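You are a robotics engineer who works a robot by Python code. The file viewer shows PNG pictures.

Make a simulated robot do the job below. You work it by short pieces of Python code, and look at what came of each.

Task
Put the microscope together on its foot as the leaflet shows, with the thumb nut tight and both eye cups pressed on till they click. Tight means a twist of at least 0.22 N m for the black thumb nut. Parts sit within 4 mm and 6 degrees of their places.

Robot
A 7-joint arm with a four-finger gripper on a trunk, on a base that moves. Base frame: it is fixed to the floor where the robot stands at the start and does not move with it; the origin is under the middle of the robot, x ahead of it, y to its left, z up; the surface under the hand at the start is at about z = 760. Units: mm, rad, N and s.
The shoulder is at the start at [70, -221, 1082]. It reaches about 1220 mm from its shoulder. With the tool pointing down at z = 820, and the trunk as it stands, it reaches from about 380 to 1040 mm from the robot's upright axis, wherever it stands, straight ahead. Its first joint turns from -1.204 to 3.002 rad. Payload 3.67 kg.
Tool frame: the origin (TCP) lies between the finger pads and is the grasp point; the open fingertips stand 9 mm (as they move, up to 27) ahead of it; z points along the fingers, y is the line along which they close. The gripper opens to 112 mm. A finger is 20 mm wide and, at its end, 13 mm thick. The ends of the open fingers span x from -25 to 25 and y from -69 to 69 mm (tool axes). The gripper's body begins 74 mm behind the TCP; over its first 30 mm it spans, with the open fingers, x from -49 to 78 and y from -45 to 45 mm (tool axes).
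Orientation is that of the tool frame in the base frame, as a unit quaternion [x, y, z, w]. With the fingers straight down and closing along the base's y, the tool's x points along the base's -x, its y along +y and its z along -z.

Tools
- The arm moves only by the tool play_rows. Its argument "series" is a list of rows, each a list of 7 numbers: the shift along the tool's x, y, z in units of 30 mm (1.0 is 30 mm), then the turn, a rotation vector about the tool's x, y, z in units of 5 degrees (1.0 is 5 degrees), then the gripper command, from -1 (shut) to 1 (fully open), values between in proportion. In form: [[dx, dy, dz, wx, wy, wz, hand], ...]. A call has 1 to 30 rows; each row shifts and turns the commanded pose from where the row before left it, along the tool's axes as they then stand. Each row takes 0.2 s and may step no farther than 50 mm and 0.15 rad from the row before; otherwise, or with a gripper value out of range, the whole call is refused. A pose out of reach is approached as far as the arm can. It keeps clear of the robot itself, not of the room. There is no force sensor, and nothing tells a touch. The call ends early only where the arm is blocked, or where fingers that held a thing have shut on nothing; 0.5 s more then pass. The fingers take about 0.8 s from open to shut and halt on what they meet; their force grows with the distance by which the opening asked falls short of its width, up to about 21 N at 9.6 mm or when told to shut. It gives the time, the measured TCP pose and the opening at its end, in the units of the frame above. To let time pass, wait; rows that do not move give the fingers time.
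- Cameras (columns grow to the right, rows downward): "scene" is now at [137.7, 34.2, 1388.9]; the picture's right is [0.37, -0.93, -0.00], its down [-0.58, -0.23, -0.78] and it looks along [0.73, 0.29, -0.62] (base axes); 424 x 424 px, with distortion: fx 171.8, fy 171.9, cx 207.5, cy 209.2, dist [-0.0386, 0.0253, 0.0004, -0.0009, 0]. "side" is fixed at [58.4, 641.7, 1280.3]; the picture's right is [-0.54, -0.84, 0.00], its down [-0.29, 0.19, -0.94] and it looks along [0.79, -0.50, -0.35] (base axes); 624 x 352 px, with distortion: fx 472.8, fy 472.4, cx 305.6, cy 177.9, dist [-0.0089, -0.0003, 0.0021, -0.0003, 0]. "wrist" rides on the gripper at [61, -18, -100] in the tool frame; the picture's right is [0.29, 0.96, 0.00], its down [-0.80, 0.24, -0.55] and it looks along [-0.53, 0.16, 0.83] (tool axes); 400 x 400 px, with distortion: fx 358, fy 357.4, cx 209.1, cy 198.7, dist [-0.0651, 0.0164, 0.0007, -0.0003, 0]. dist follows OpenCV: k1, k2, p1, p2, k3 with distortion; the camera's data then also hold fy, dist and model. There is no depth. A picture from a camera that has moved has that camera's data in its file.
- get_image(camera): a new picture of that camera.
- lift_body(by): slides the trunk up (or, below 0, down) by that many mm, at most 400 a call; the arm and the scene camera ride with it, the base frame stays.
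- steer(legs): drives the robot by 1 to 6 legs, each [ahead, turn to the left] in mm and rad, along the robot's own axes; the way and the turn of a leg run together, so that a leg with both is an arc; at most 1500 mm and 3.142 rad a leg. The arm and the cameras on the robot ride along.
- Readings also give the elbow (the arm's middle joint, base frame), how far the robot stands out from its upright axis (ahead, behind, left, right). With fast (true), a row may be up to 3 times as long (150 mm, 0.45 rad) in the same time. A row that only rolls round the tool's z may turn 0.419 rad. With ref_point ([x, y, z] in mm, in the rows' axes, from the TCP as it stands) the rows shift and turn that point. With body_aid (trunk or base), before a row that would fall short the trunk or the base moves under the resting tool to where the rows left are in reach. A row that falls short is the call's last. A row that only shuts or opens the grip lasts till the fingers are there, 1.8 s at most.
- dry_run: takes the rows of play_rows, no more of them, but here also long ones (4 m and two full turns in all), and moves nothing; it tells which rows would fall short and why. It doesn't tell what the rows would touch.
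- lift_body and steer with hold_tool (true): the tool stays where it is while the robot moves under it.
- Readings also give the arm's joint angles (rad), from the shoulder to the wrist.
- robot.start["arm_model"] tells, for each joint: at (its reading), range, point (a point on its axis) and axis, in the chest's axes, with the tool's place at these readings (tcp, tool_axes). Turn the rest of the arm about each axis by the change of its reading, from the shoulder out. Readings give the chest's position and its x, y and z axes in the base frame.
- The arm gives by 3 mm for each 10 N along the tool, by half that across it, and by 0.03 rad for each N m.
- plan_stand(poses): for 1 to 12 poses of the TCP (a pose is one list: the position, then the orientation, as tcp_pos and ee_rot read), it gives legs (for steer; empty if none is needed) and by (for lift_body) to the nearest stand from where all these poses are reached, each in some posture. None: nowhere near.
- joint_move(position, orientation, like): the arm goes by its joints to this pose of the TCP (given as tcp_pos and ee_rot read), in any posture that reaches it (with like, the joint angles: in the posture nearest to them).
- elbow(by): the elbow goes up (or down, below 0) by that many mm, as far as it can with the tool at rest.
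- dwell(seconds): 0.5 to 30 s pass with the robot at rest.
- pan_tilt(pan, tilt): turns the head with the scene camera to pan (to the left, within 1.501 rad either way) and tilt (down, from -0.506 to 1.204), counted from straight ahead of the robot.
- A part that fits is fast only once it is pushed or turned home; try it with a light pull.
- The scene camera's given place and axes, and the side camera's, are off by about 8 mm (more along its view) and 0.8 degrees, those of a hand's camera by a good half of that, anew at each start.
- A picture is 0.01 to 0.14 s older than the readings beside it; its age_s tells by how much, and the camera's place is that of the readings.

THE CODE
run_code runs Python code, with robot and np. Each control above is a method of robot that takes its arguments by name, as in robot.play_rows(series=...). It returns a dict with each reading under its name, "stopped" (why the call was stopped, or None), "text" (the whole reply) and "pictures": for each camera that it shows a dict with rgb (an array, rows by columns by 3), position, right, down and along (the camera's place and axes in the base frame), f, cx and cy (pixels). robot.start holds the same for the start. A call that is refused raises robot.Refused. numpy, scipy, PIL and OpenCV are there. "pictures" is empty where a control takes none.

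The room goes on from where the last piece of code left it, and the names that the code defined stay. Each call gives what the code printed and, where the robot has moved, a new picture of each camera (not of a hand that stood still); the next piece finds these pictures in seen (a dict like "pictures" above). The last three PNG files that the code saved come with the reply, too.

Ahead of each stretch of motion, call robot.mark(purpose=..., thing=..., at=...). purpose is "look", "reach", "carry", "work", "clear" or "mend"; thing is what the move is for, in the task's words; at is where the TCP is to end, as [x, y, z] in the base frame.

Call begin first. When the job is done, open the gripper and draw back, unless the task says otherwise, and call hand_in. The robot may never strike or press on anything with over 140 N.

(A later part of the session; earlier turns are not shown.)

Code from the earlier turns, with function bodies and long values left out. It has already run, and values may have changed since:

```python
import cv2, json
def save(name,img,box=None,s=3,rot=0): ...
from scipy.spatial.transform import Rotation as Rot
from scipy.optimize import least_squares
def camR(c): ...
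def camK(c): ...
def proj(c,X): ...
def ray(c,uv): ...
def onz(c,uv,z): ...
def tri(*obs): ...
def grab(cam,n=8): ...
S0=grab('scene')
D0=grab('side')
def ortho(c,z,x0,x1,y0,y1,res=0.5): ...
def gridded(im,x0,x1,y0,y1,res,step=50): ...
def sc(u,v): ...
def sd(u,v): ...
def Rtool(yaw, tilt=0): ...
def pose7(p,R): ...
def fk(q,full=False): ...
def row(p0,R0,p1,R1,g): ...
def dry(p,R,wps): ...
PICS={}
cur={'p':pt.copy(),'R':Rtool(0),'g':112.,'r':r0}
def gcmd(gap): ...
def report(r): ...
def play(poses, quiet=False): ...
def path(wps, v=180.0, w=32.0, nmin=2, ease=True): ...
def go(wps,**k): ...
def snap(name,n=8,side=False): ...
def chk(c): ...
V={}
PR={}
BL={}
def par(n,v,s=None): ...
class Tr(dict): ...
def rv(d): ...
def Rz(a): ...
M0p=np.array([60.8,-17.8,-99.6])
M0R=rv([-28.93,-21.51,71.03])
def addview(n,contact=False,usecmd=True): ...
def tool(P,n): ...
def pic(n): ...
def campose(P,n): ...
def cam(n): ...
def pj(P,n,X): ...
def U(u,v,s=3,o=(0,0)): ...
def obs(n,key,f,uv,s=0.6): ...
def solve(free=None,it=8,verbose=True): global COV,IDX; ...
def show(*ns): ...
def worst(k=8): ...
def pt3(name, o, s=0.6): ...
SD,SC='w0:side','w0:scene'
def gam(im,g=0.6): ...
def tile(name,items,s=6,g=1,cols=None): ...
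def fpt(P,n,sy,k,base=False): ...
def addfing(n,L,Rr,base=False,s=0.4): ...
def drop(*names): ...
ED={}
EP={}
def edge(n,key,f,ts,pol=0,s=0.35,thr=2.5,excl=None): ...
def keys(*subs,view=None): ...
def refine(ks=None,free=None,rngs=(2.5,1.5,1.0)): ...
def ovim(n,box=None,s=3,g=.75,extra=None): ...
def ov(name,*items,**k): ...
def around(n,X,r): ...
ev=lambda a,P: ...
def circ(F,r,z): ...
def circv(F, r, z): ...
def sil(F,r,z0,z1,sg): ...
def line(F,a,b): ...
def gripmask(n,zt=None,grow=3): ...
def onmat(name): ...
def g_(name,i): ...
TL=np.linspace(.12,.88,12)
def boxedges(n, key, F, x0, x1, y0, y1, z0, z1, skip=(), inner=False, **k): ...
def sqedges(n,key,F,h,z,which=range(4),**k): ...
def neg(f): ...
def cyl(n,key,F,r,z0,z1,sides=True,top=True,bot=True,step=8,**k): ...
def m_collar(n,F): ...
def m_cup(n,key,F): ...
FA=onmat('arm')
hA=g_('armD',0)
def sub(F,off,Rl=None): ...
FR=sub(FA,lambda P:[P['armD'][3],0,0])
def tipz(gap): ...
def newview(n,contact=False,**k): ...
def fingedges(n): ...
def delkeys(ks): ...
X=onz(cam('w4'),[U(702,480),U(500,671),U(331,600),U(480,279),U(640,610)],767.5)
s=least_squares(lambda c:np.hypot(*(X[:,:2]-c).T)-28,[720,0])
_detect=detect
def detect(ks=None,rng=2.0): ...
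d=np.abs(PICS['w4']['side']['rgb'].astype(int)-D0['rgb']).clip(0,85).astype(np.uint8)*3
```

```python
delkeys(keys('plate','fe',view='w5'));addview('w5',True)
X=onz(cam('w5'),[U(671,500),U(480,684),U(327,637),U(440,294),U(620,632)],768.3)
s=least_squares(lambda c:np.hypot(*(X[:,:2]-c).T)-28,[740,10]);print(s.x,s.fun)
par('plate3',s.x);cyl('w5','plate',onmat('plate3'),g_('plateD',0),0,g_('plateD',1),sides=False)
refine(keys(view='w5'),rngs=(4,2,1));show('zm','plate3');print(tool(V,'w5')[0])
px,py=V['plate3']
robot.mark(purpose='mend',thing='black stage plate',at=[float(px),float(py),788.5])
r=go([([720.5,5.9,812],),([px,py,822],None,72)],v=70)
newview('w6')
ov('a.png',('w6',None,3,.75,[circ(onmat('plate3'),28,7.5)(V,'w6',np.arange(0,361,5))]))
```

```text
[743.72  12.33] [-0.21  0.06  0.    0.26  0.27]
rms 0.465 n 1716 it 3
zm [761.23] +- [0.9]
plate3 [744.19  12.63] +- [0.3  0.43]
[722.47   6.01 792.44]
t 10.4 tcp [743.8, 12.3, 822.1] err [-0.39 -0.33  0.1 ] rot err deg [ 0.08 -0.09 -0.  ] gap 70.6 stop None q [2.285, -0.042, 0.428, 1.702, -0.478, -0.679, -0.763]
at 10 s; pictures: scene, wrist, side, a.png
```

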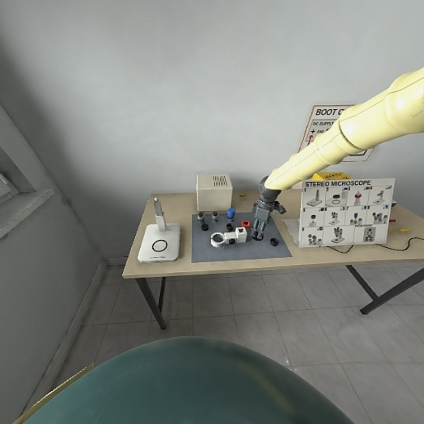

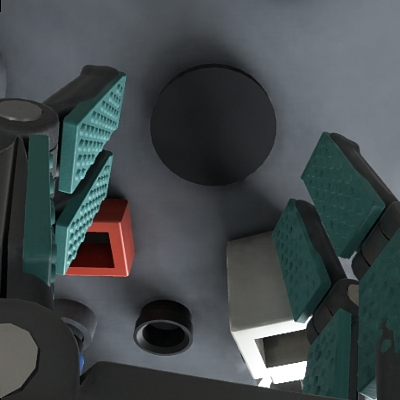

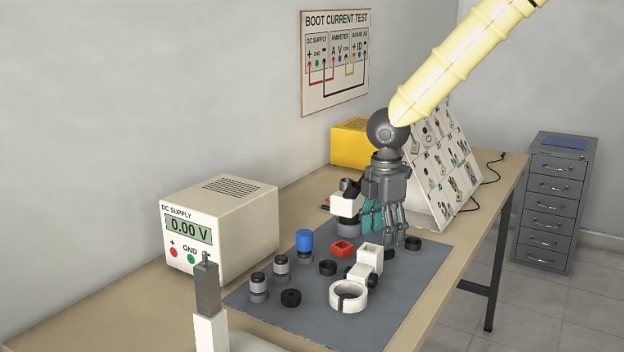

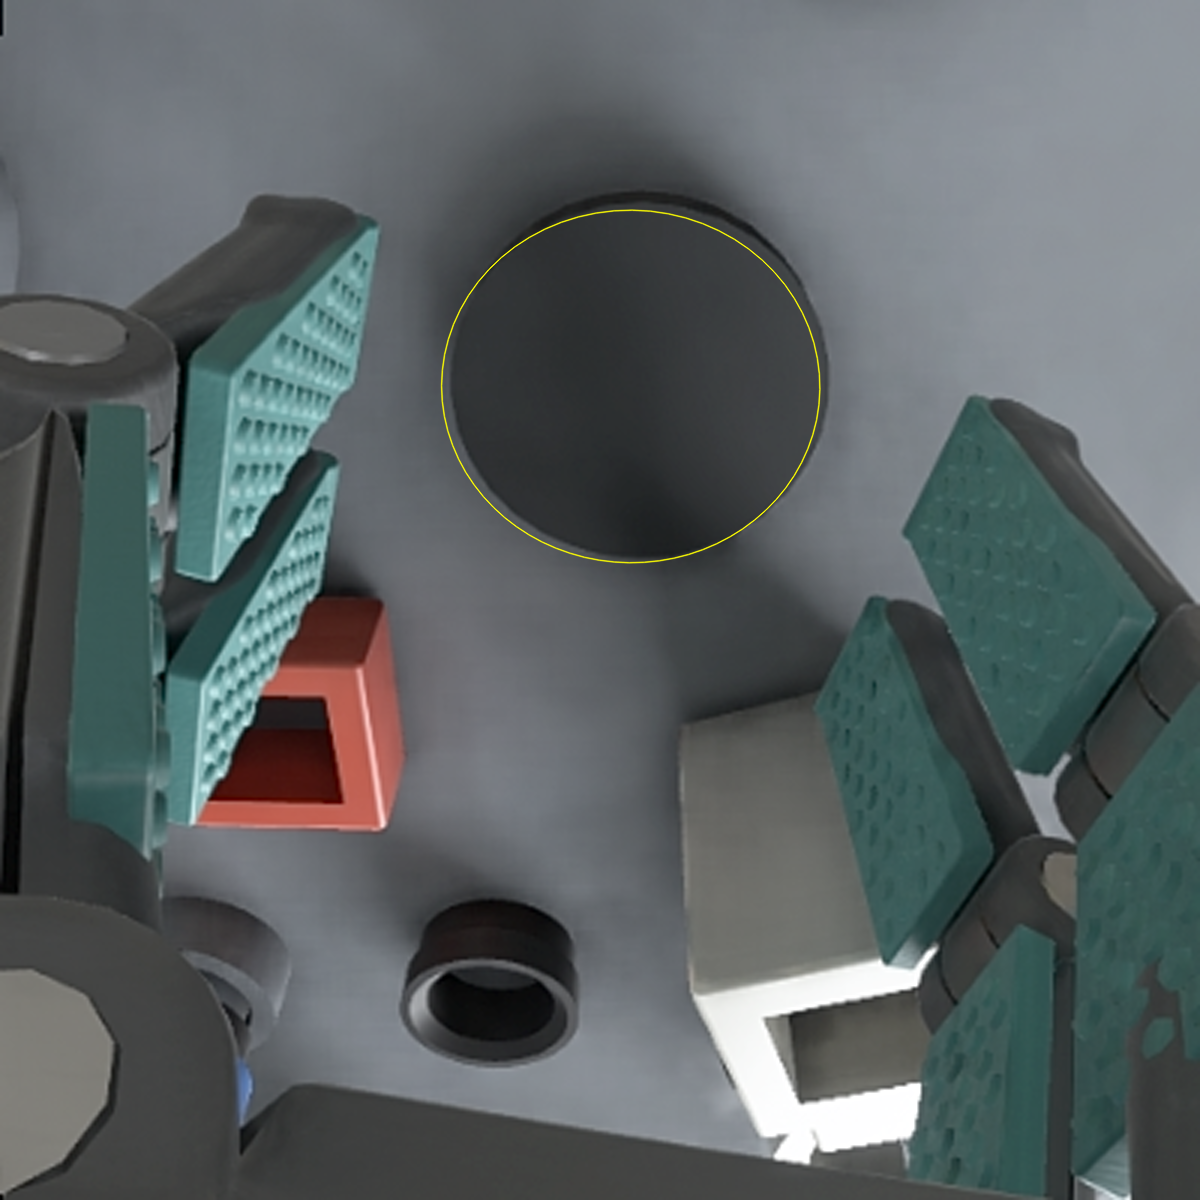

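```python
par('plate4',V['plate3']+[-1.3,-1]);cyl('w6','plate',onmat('plate4'),g_('plateD',0),0,g_('plateD',1),sides=False)
fingedges('w6');m_collar('w6',onmat('col'));m_cup('w6','cup2',onmat('cup2'));boxedges('w6','arm',FA,neg(hA),hA,neg(hA),hA,0,g_('armD',1),skip=('x1',))
refine(keys(view='w6'),rngs=(3,2,1));show('zm','plate4','f_w6','v_w6','mount');print(tool(V,'w6')[0]-cur['p'])
px,py=V['plate4']
r=go([([px,py,788.8],None,71)],v=70)
newview('w7')
ov('a.png',('w7',None,3,.75,[circ(onmat('plate4'),28,7.5)(V,'w7',np.arange(0,361,5))]))
```

```text
rms 0.487 n 1949 it 3
zm [761.43] +- [0.82]
plate4 [743.73  12.26] +- [0.25 0.37]
f_w6 [35.36 23.91] +- [0.17 0.56]
v_w6 [ 0.77  0.87  0.05 -0.06  0.02 -0.02] +- [0.25 0.25 0.27 0.05 0.05 0.05]
mount [0.33 0.77 4.02 0.39 0.05 0.31] +- [0.32 0.13 0.67 0.04 0.06 0.03]
[ 1.01  0.68 -0.27]
t 11.6 tcp [742.4, 13.2, 789.8] err [-1.33  0.94  1.  ] rot err deg [-0.01 -0.16 -0.16] gap 70.6 stop None q [2.244, -0.059, 0.408, 1.7, -0.489, -0.632, -0.752]
at 12 s; pictures: scene, wrist, side, a.png
```

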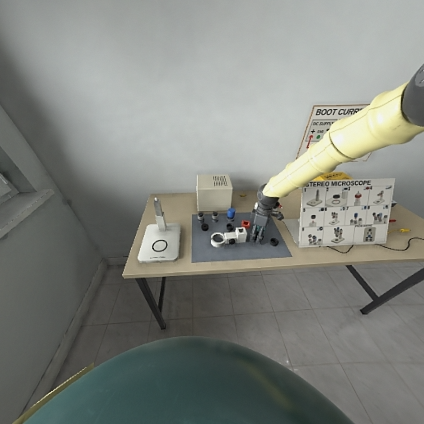

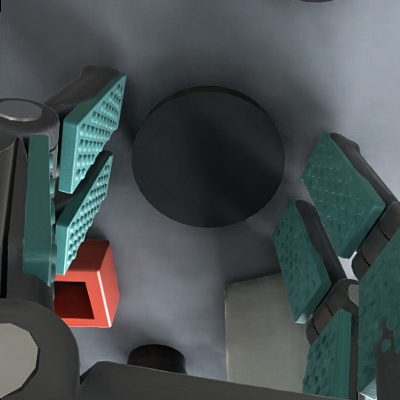

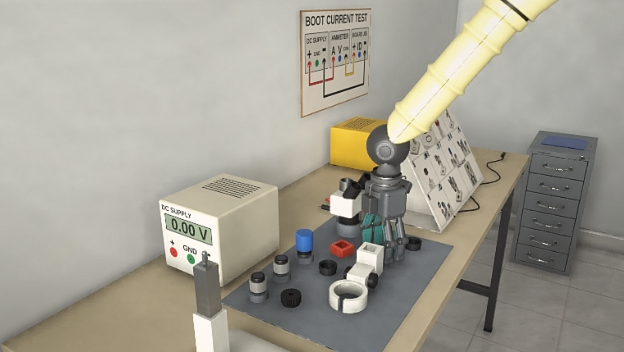

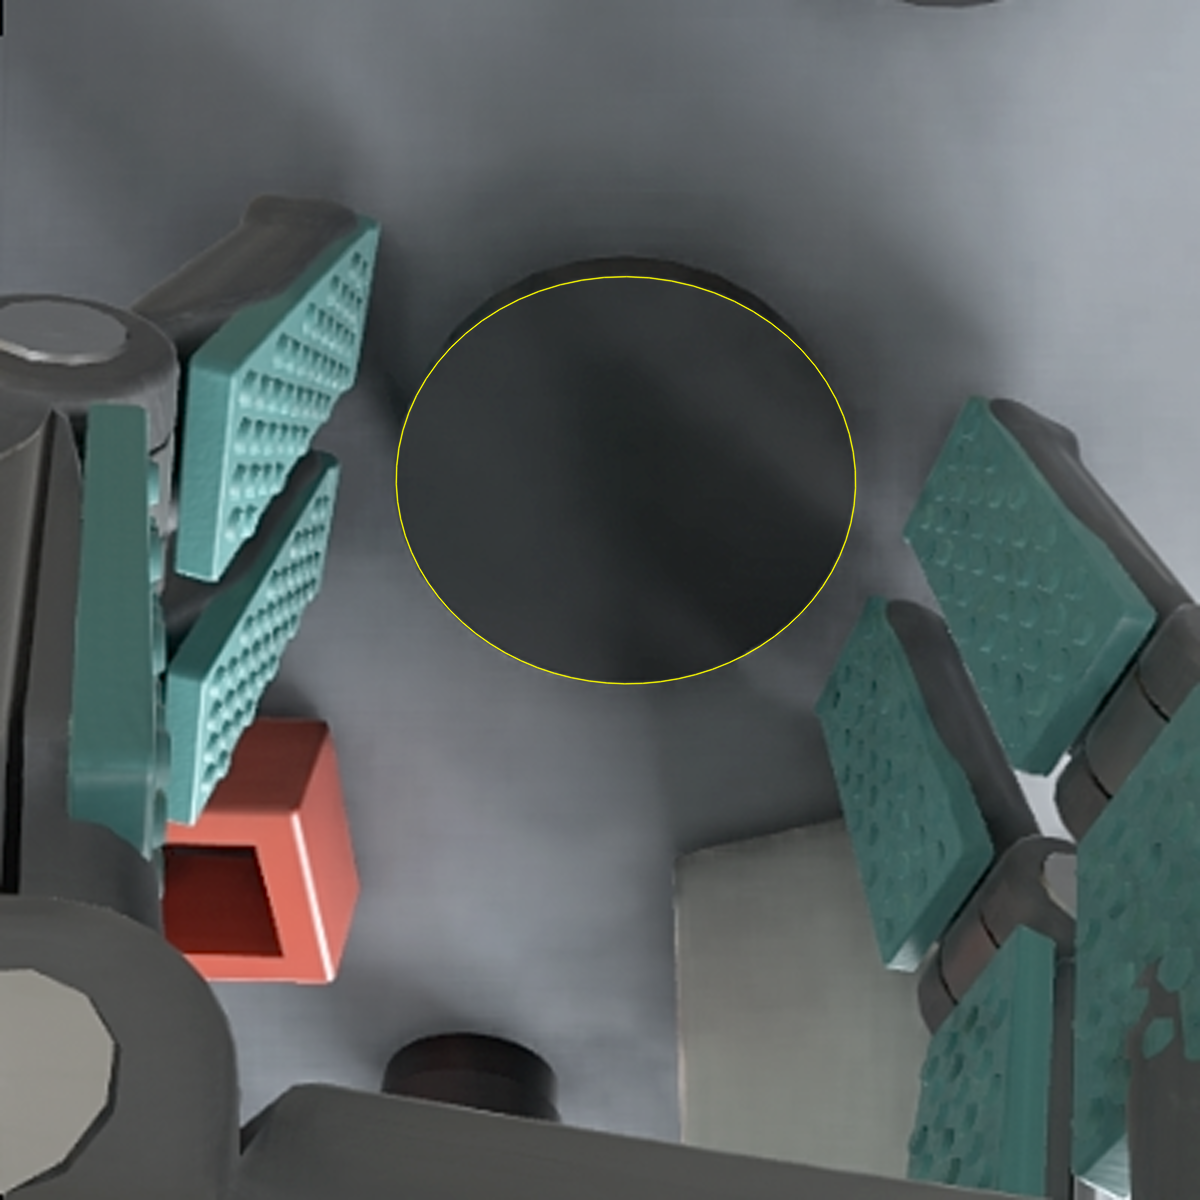

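```python
cyl('w7','plate',onmat('plate4'),g_('plateD',0),0,g_('plateD',1),sides=False);fingedges('w7');m_collar('w7',onmat('col'));boxedges('w7','arm',FA,neg(hA),hA,neg(hA),hA,0,g_('armD',1),skip=('x1',))
refine(keys(view='w7'),rngs=(2,1));print(tool(V,'w7')[0]-cur['p'])
print('ring',onz(cam(SC),sc(199,429),782))
robot.mark(purpose='reach',thing='black stage plate',at=[float(px),float(py),788.8])
def grip(g): return play([(cur['p'],cur['R'],g)])
r=grip(44)
newview('w8');save('a.png',gam(PICS['w8']['rgb'],.75))
if 50<r['finger_gap']<58:
    robot.mark(purpose='carry',thing='black stage plate',at=[520,422,809])
    r=go([([741,14,850],),([700,80,900],Rtool(72)),([620,215,910],Rtool(52))])
    newview('w9');save('b.png',gam(PICS['w9']['rgb'],.75))
```

```text
rms 0.503 n 2107 it 3
[-0.5   0.63  0.04]
ring [508.87 406.15 782.  ]
t 12.2 tcp [742.6, 13.0, 789.8] err [-1.13  0.74  1.  ] rot err deg [ 0.08 -0.09 -0.16] gap 55.2 stop None q [2.244, -0.059, 0.408, 1.7, -0.489, -0.63, -0.752]
t 14.7 tcp [619.9, 216.8, 911.6] err [-0.1  1.8  1.6] rot err deg [-0.05 -0.15  0.05] gap 55.2 stop None q [2.464, -0.25, 0.696, 1.73, -0.375, -0.773, 0.059]
at 15 s; pictures: scene, wrist, side, a.png, b.png
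```

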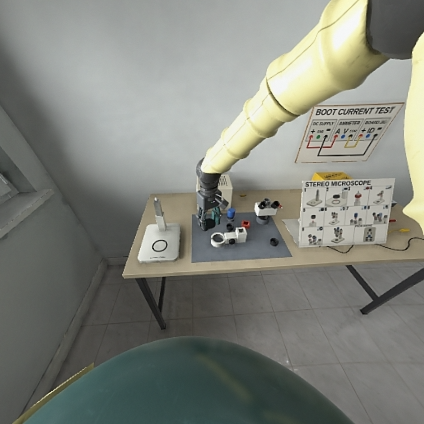

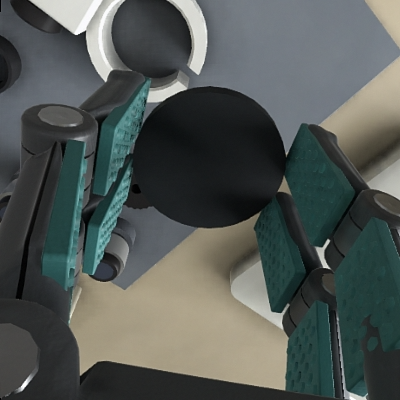

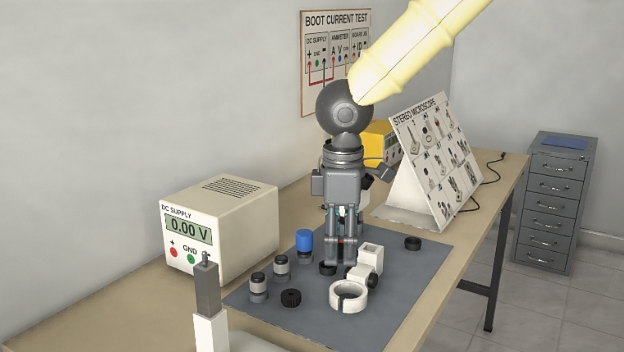

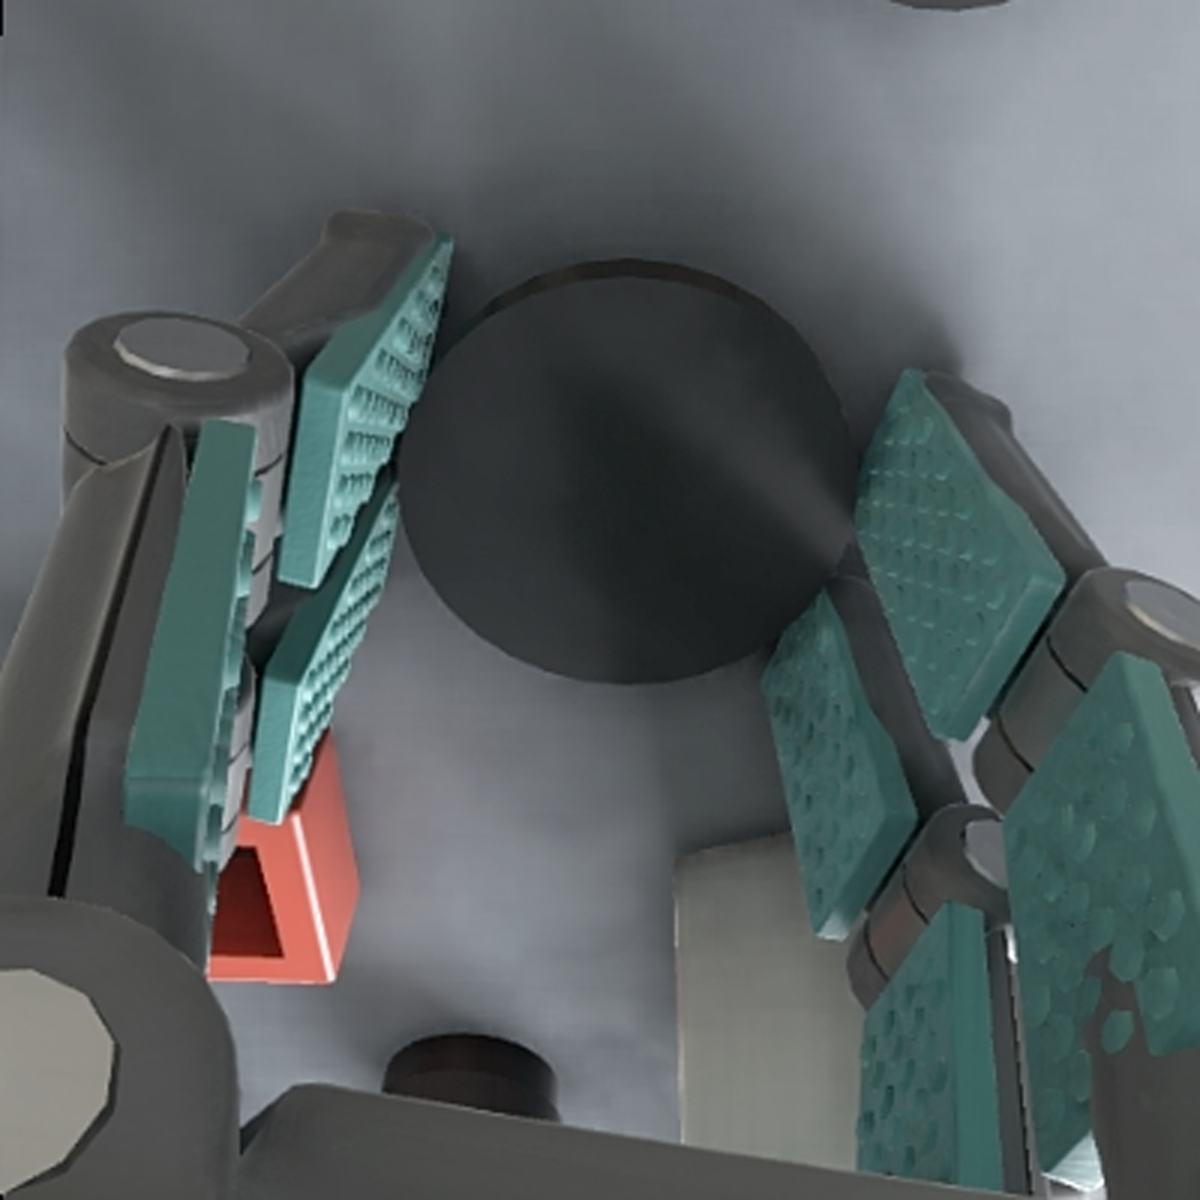

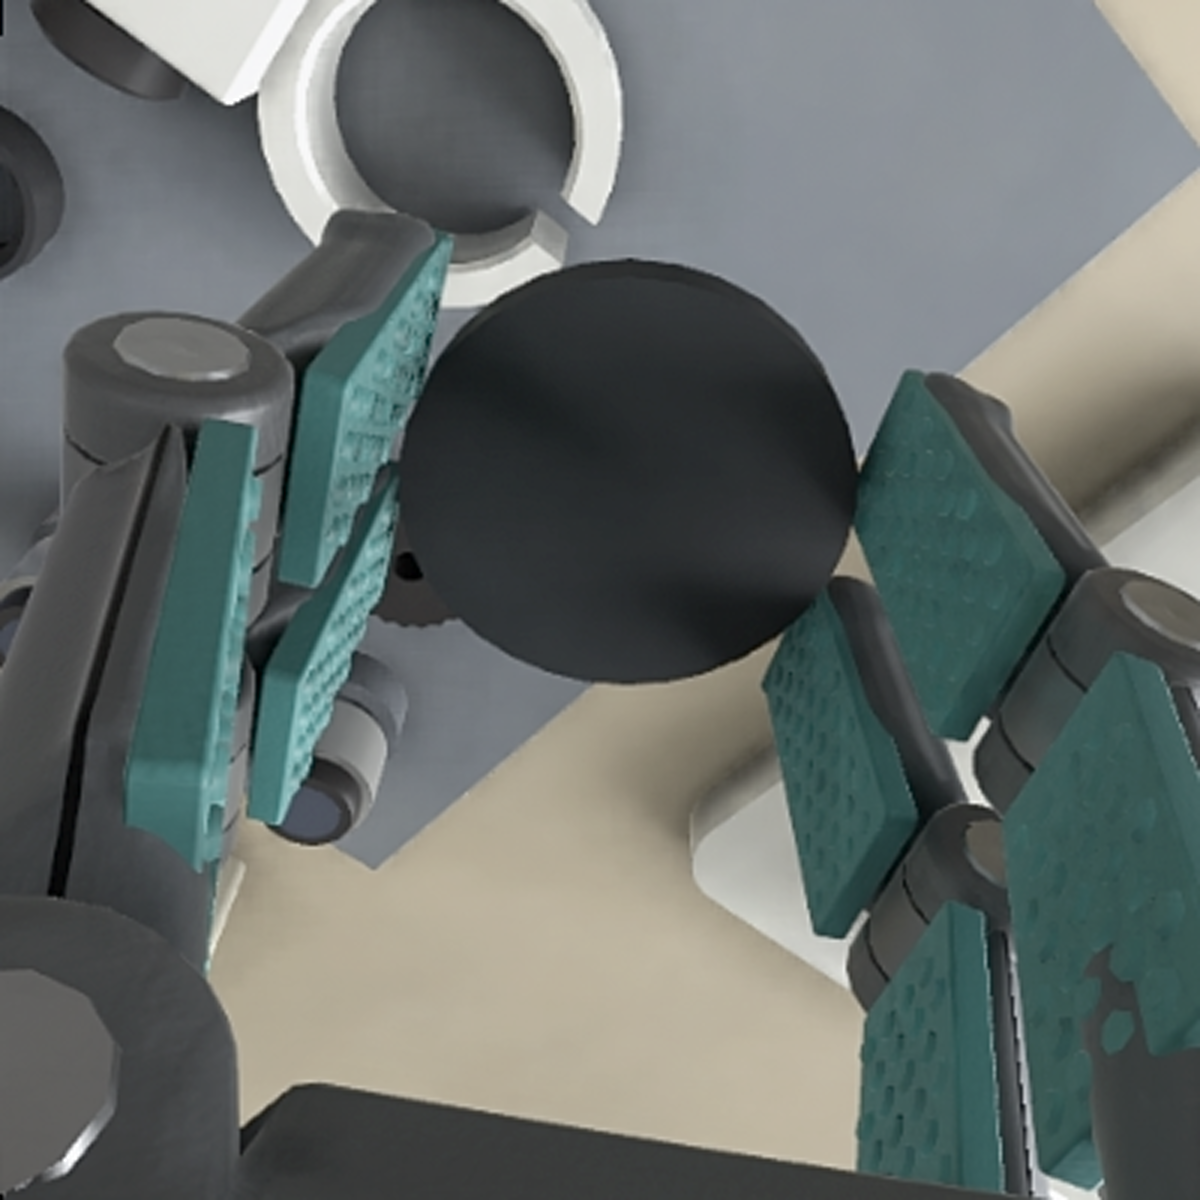

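```python
robot.mark(purpose='carry',thing='black stage plate',at=[510,408,809])
r=go([([524,402,905],Rtool(38))])
newview('w10');save('a.png',gam(PICS['w10']['rgb'],.85))
tile('b.png',[(S0['rgb'],(130,190,190,270))],14)
```

```text
t 16.5 tcp [523.9, 403.3, 906.7] err [-0.1  1.3  1.7] rot err deg [-0.15  0.07  0.17] gap 55.2 stop None q [2.176, -0.326, 1.127, 1.524, -0.867, -1.059, 0.853]
at 16 s; pictures: scene, wrist, side, a.png, b.png
```

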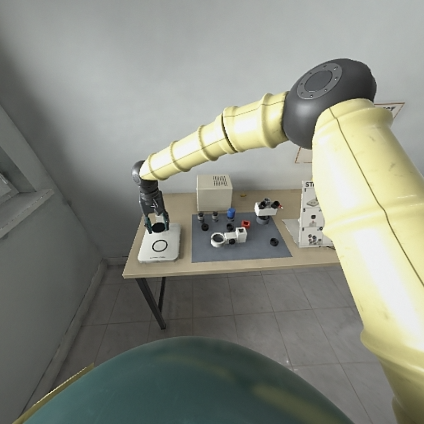

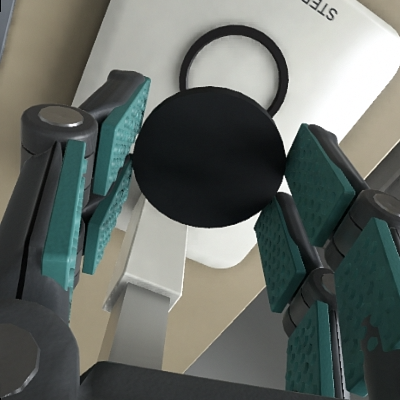

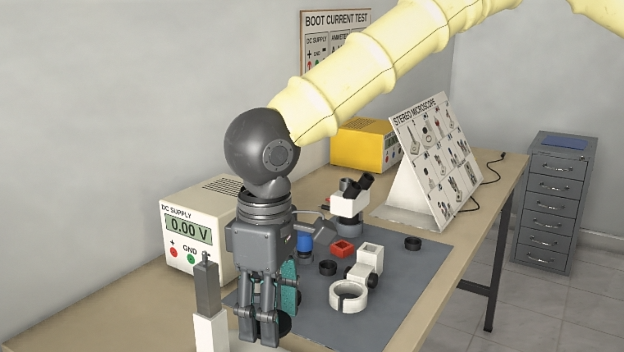

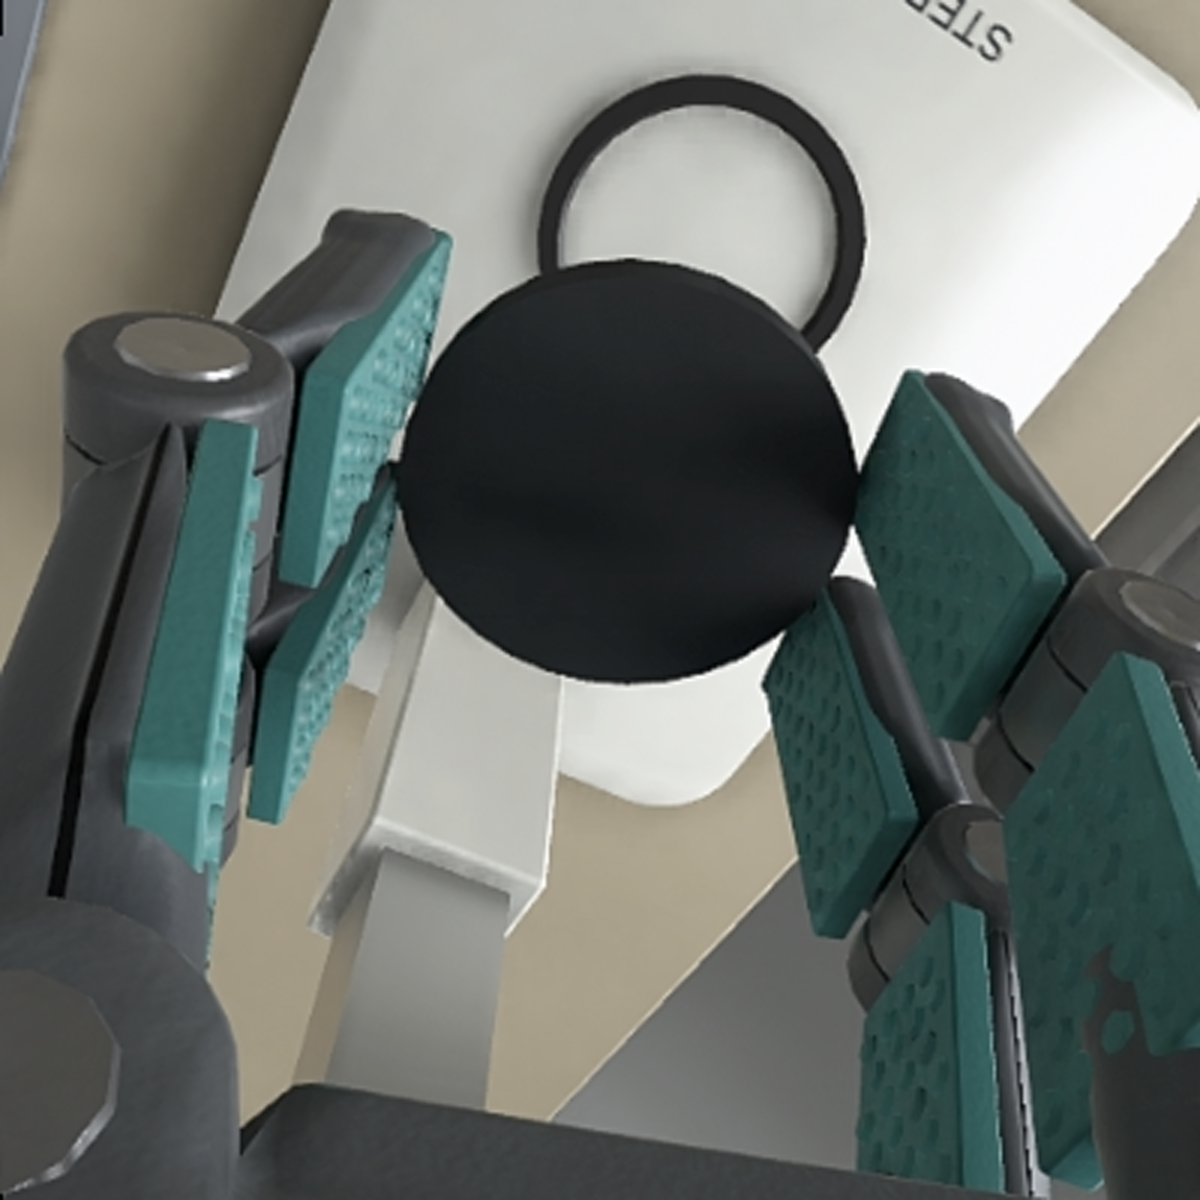

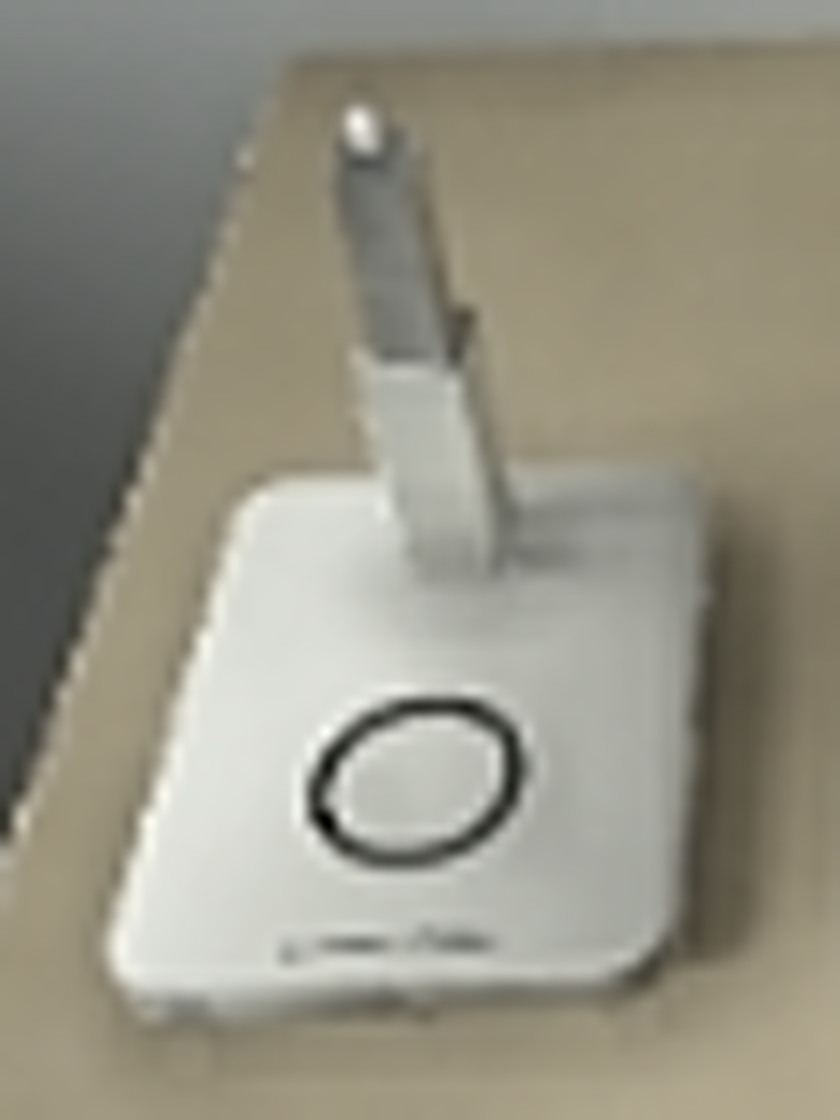

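```python
def held(name): 
    def f(P,n):
        p,R=tool(P,n);h=P[name];return p+R@h[:3],R@rv(h[3:])@Rtool(0).T
    return f
def addmask(n,X,grow=3):
    m=np.zeros(pic(n)['rgb'].shape[:2],np.uint8);cv2.fillConvexPoly(m,cv2.convexHull(pj(V,n,X).round().astype(np.int32)),1)
    c=pic(n);c['mask']=c.get('mask',0*m)|cv2.dilate(m,np.ones((2*grow+1,)*2,np.uint8))
A360=np.arange(0,361,6.)
par('hplate',[0,0,27.5,0,0,0],[2,2,1,.3,.3,.01])
cyl('w10','hplate',held('hplate'),g_('plateD',0),0,g_('plateD',1),sides=False)
inplate=lambda u,v:np.hypot((u-209)/80,(v-156.5)/75)<1
pt3('matBL',{'w9':U(375,870)});pt3('matFL',{'w9':U(1205,158),SC:sc(359,512)},1.);pt3('ep1C',{'w9':U(308,814)},1.);pt3('nutC',{'w9':U(408,565)},1.)
par('foot',[608,455,25.5],[10,10,5]);par('footD',[781,105.5,29.5,34,3,16,873,11,951,4,970],[10,3,3,3,2,3,10,3,10,2,10]) # top z, ring dist, ri, ro, ring h, white half, white top, grey half, grey top, stud r, stud top
FF=lambda P,n:(np.array([P['foot'][0],P['foot'][1],0]),Rz(P['foot'][2]))
fD=lambda i:g_('footD',i)
def lp(F,X): 
    def f(P,n):
        p,R=F(P,n);return p+R@np.array(ev(X,P),float)
    return f
obs('w10','c1',lp(FF,lambda P:[-P['footD'][5],-P['footD'][5],P['footD'][6]]),U(378,818),1)
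obs('w10','c2',lp(FF,lambda P:[-P['footD'][5],P['footD'][5],P['footD'][6]]),U(546,882),1)
obs('w10','c3',lp(FF,lambda P:[-P['footD'][7],-P['footD'][7],P['footD'][6]]),U(384,848),1)
obs('w10','c4',lp(FF,lambda P:[-P['footD'][7],P['footD'][7],P['footD'][6]]),U(511,894),1)
obs(SD,'c2',lp(FF,lambda P:[-P['footD'][5],P['footD'][5],P['footD'][6]]),sd(163,682),1)
obs(SD,'c1',lp(FF,lambda P:[-P['footD'][5],-P['footD'][5],P['footD'][6]]),sd(229,639),1)
obs(SD,'c5',lp(FF,lambda P:[P['footD'][5],P['footD'][5],P['footD'][6]]),sd(91,655),1)
obs('w10','rc',lp(FF,lambda P:[-P['footD'][1],0,P['footD'][0]+1.5]),U(700,240),2)
obs(SC,'rc',lp(FF,lambda P:[-P['footD'][1],0,P['footD'][0]+1.5]),U(416,783,14,(130,190)),.3)
solve();show('foot','footD')
FRg=sub(FF,lambda P:[-P['footD'][1],0,P['footD'][0]])
def m_ring(n,excl=None):
    edge(n,'ringOB',circv(FRg,fD(3),0),np.arange(-40,41,8),excl=excl);edge(n,'ringOT',circv(FRg,fD(3),fD(4)),np.arange(64,300,8),excl=excl)
    edge(n,'ringIT',circv(FRg,fD(2),fD(4)),np.arange(-40,41,8),excl=excl);edge(n,'ringIB',circv(FRg,fD(2),0),np.arange(64,300,8),excl=excl)
m_ring('w10',inplate)
def m_column(n,excl=None,inner=True,skipw=(),skipg=()):
    boxedges(n,'cw',FF,neg(fD(5)),fD(5),neg(fD(5)),fD(5),fD(0),fD(6),skip=('z',)+skipw,excl=excl)
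    boxedges(n,'cg',FF,neg(fD(7)),fD(7),neg(fD(7)),fD(7),fD(6),fD(8),skip=('z1',)+skipg,inner=inner,excl=excl)
m_column('w10',inplate);m_column(SD)
edge('w9','armRo',circ(FR,g_('armD',4),g_('armD',6)),np.r_[12:140:6,220:350:6],excl=inplate)
refine(keys('ring','cw','cg','hplate')+keys(view='w9'),rngs=(4,2.5,1.5,1));show('foot','footD','hplate','armD','zm','mount','side','scene','v_w9','v_w10');worst()
print(FRg(V,'')[0],tool(V,'w10')[0]-cur['p'])
ov('a.png','w10');ov('b.png',(SD,(180,240,240,352),10));ov('c.png','w9')
```

```text
rms 0.511 n 2135 it 7
foot [606.43 454.69  25.98] +- [1.11 0.86 0.75]
footD [777.98 106.46  29.5   34.     3.    16.58 872.64  11.82 951.     4.   970.  ] +- [ 4.49  1.76  3.    3.    2.    0.35  1.29  0.36 10.    2.   10.  ]
rms 0.57 n 2348 it 3
foot [606.17 454.24  25.63] +- [0.71 0.53 0.19]
footD [773.13 105.43  30.57  33.31   6.06  16.46 873.75  11.86 951.     4.   970.  ] +- [ 2.35  0.64  0.32  0.35  0.92  0.08  0.84  0.06 10.    2.   10.  ]
hplate [ 0.46 -0.04 27.48 -0.03  0.03 -0.  ] +- [0.26 0.09 0.57 0.25 0.26 0.01]
armD [ 20.66  59.05  12.11 104.58  34.7   27.29  25.1   18.    38.    72.  ] +- [0.03 0.13 0.03 0.3  0.09 0.13 0.31 5.   5.   5.  ]
zm [761.59] +- [0.62]
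mount [0.12 0.73 4.3  0.36 0.06 0.28] +- [0.27 0.11 0.55 0.04 0.05 0.03]
side [ 7.85 -5.42 -1.04  0.31 -0.   -0.05] +- [1.33 1.23 1.66 0.06 0.08 0.07]
scene [-4.31 -5.23 -4.66 -0.37  0.42  0.04] +- [5.37 7.16 5.19 0.39 0.47 0.35]
v_w9 [-0.04  0.31 -0.48  0.01  0.02  0.01] +- [0.29 0.33 0.39 0.07 0.07 0.07]
v_w10 [0.54 0.39 0.51 0.08 0.04 0.01] +- [0.41 0.42 0.39 0.06 0.06 0.07]
[(2.5, ('w0:side', 'matBL')), (2.3, ('w10', 'c1')), (2.2, ('w10', 'cwx0y1')), (2.2, ('w10', 'ringIB')), (2.1, ('w3', ('f', -1, 2, True))), (2.1, ('w3', ('f', 1, 0, True))), (1.8, ('w1', ('f', 1, 2, False))), (1.8, ('w6', 'army1z1'))]
[511.12 408.63 773.13] [1.15 1.43 1.17]
at 16 s; pictures: a.png, b.png, c.png
```

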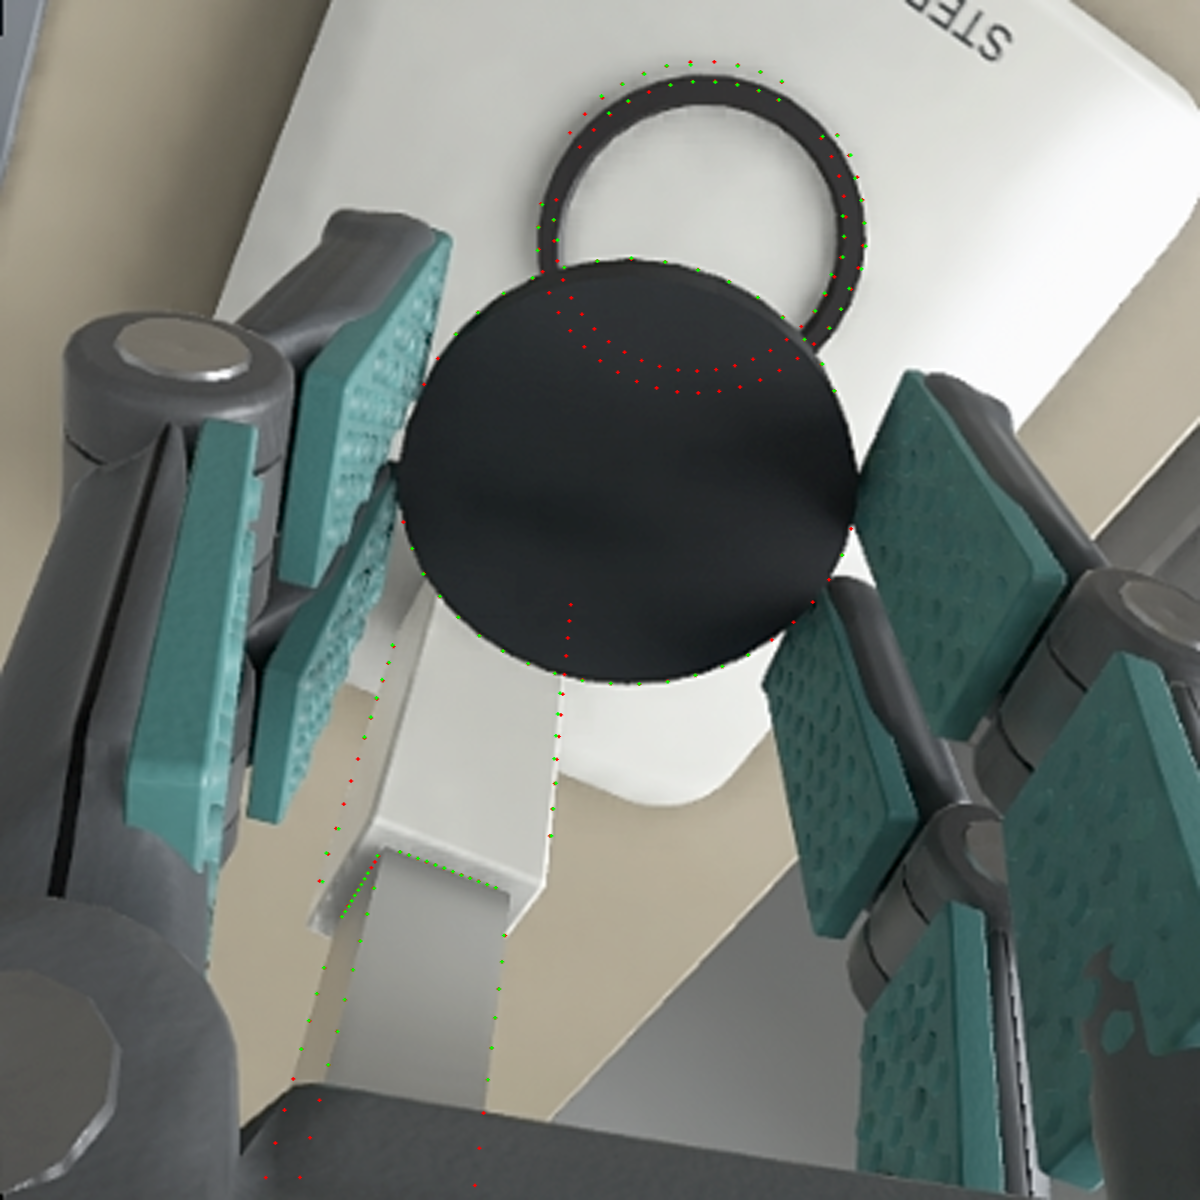

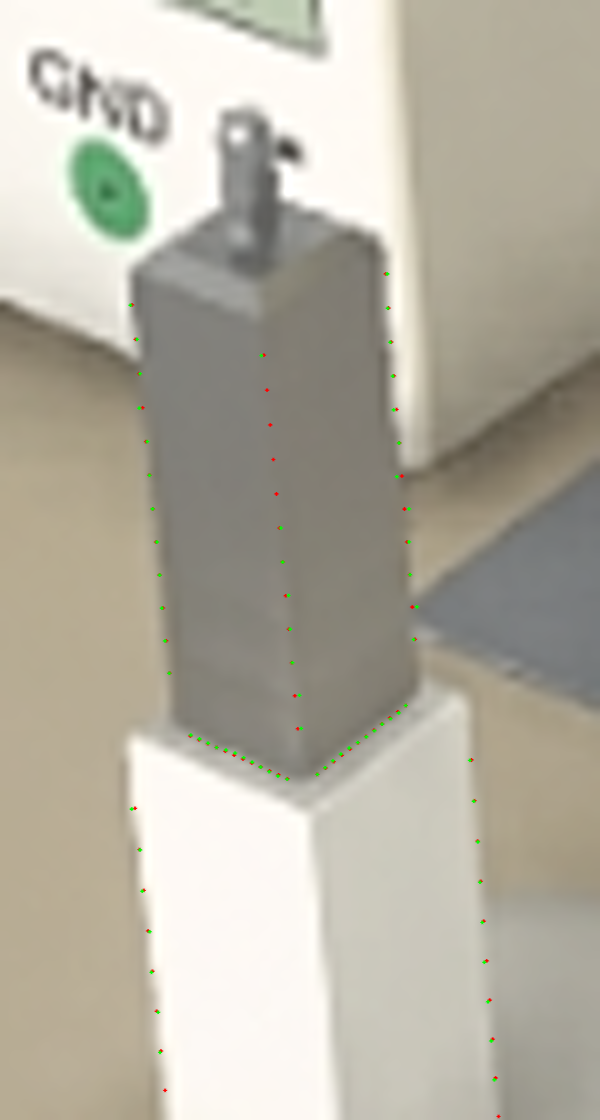

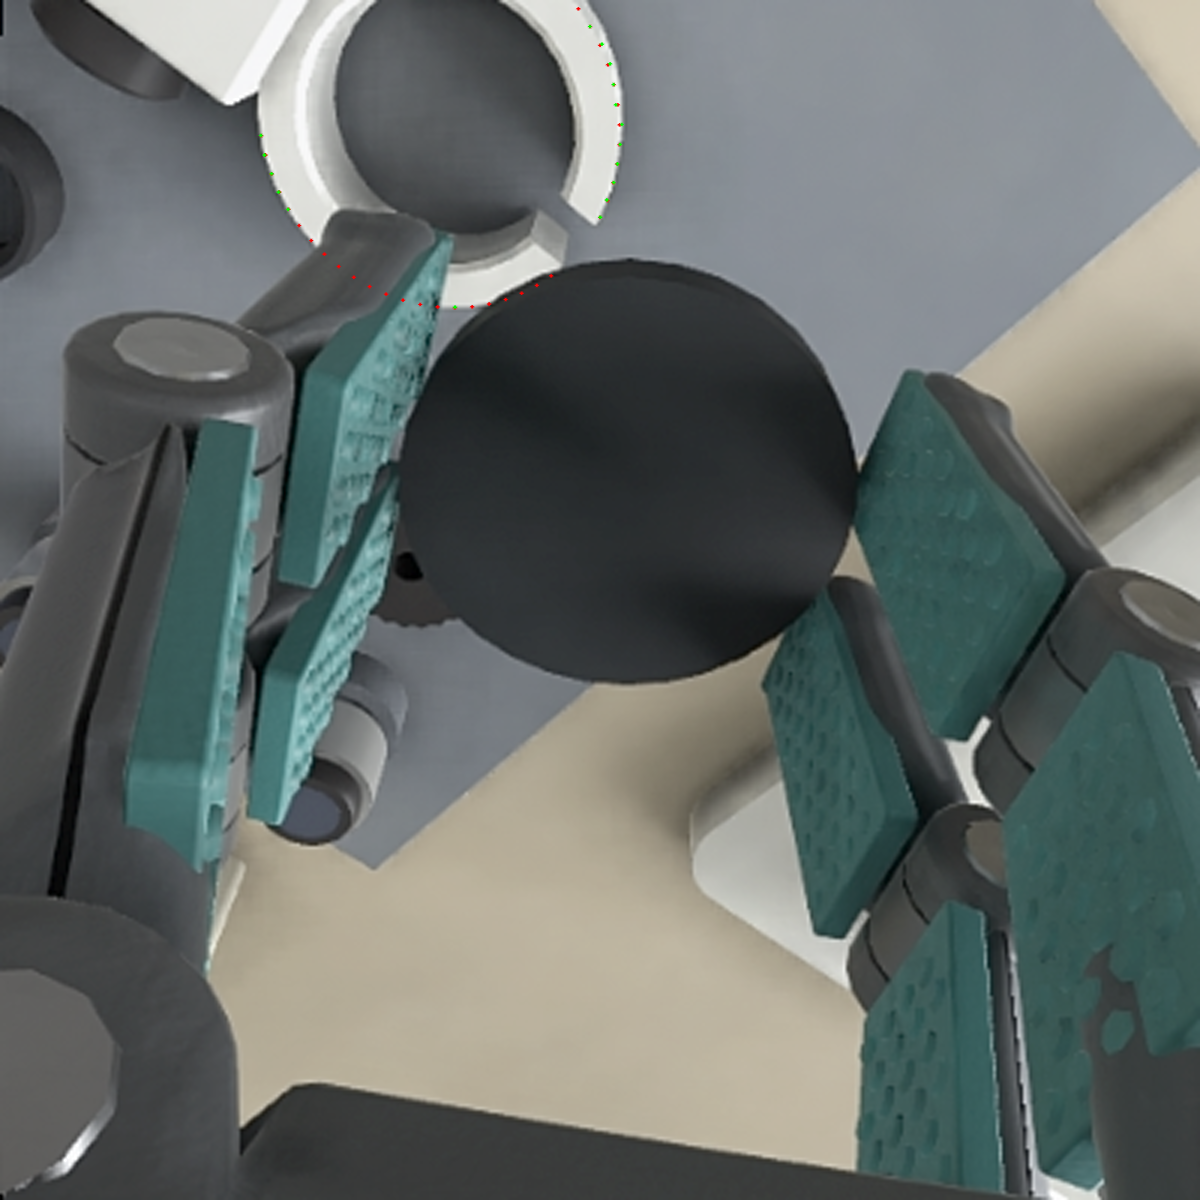

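```python
def seed(n,key,f,ts,uvs,s=1.):
    uvs=np.array(uvs,float);ts=np.array(ts,float)
    def b(P):
        c=pj(P,n,f(P,n,ts));i=np.argmin(((uvs[:,None]-(c[None,:-1]+c[None,1:])/2)**2).sum(2),1);t=c[i+1]-c[i];t/=np.linalg.norm(t,axis=1)[:,None]
        d=uvs-c[i];return (d[:,0]*t[:,1]-d[:,1]*t[:,0])/s
    BL[(n,'seed'+key)]=b
def unseed(): 
    for k in [k for k in BL if str(k[1]).startswith('seed')]: del BL[k]
def setv(n,i,v,s=None):
    V[n][i]=v;PR[n][0][i]=v
    if s is not None: PR[n][1][i]=s
delkeys(keys('cw')+keys('cgy0z0',view='w10'))
for k in [('w10','c1'),('w10','c2'),(SD,'c1'),(SD,'c2'),(SD,'c5'),('w10','rc'),(SD,'matBL')]+keys('ring'): BL.pop(k,None)
setv('footD',1,105,.7);setv('footD',4,3,1.);setv('footD',2,29,.7)
ta=np.arange(-180,181,2)
seed('w10','ro',circv(FRg,fD(3),1.5),ta,[U(705,73),U(538,240),U(866,235),U(830,340),U(585,122),U(820,120)])
seed('w10','ri',circv(FRg,fD(2),1.5),ta,[U(705,105),U(558,240),U(836,235),U(805,325)])
solve();unseed()
refine(keys('ring','cg'),rngs=(2,1.5,1));show('foot','footD','hplate','zm','v_w10');worst()
print(FRg(V,'')[0])
for n in PICS:
    if 'v_'+n in V:
        c=PICS[n];p,R=tool(V,n);Rc=camR(c).T@M0R.T
        print(n,p-c['cp'],c['tcp']-c['cp'],c['position']-Rc@M0p-c['cp'],fk(c['q'])[0]+[0,0,1082]-c['cp'],Rot.from_matrix(R@c['cR'].T).as_rotvec(degrees=True))
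ov('a.png','w10')
```

```text
rms 0.509 n 2264 it 6
rms 0.507 n 2301 it 1
foot [606.95 454.51  25.35] +- [0.66 0.5  0.19]
footD [777.35 104.69  28.27  33.49   3.16  16.   873.08  11.95 951.     4.   970.  ] +- [ 2.16  0.5   0.27  0.32  0.65  3.    0.81  0.06 10.    2.   10.  ]
hplate [ 0.45 -0.04 27.53 -0.02  0.03 -0.  ] +- [0.26 0.09 0.57 0.25 0.26 0.01]
zm [761.39] +- [0.61]
v_w10 [ 0.49  0.07  0.6   0.01 -0.01 -0.  ] +- [0.41 0.41 0.4  0.07 0.07 0.07]
[(2.1, ('w3', ('f', -1, 2, True))), (2.1, ('w3', ('f', 1, 0, True))), (1.8, ('w1', ('f', 1, 2, False))), (1.7, ('w6', 'army1z1')), (1.6, ('w1', 'portC')), (1.6, ('w3', ('f', -1, 0, True))), (1.4, ('w0', ('f', -1, 3, False))), (1.4, ('w3', ('f', 1, 2, True)))]
[512.33 409.69 777.35]
w0 [ 0.18 -0.04  0.02] [0. 0. 0.] [ 0.94 -1.01 -0.68] [-0.04  1.03  1.71] [0.1  0.09 0.05]
w1 [-0.75 -1.27  0.21] [-0.1 -2.6  1. ] [-1.44 -1.28  1.02] [-1.18 -0.47  1.35] [-0.31  0.13 -0.23]
w2 [ 1.28 -0.94 -0.66] [ 1.4 -1.4  0.3] [ 2.11  0.36 -1.83] [-0.06 -0.02 -0.34] [-0.1   0.17  0.05]
w3 [ 0.3  -0.74 -0.06] [0.7 0.3 0.3] [ 1.05 -0.52 -0.94] [-0.57  0.27  1.07] [ 0.16 -0.21  0.07]
w4 [ 0.54 -0.49  3.75] [0.6 0.1 4. ] [ 2.19 -0.27  2.81] [-0.72 -0.18  3.85] [ 0.09 -0.51  0.01]
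w5 [ 2.05 -0.26  4.3 ] [ 1.  -0.4  5. ] [ 3.25 -0.48  3.35] [1.73 0.11 4.71] [-0.01 -0.68 -0.09]
w6 [ 0.96  0.55 -0.21] [-0.39 -0.33  0.1 ] [ 1.2  -0.33 -1.23] [-0.41  1.25  0.06] [-0.04 -0.05 -0.01]
w7 [-0.57  0.57  0.04] [-1.33  0.94  1.  ] [0.27 0.83 0.24] [-1.02  0.4   0.76] [ 0.01 -0.2  -0.07]
w8 [-0.21  0.4   0.33] [-1.13  0.74  1.  ] [0.41 0.65 0.15] [-0.68  0.69  0.76] [ 0.02 -0.13 -0.1 ]
w9 [0.04 1.74 0.35] [-0.1  1.8  1.6] [0.6  2.51 0.97] [-1.12  2.81  0.68] [-0.08 -0.1   0.08]
w10 [1.1  1.11 1.26] [-0.1  1.3  1.7] [2.23 2.34 0.62] [-0.03  1.64  1.21] [-0.15  0.03  0.24]
at 16 s; pictures: a.png
```

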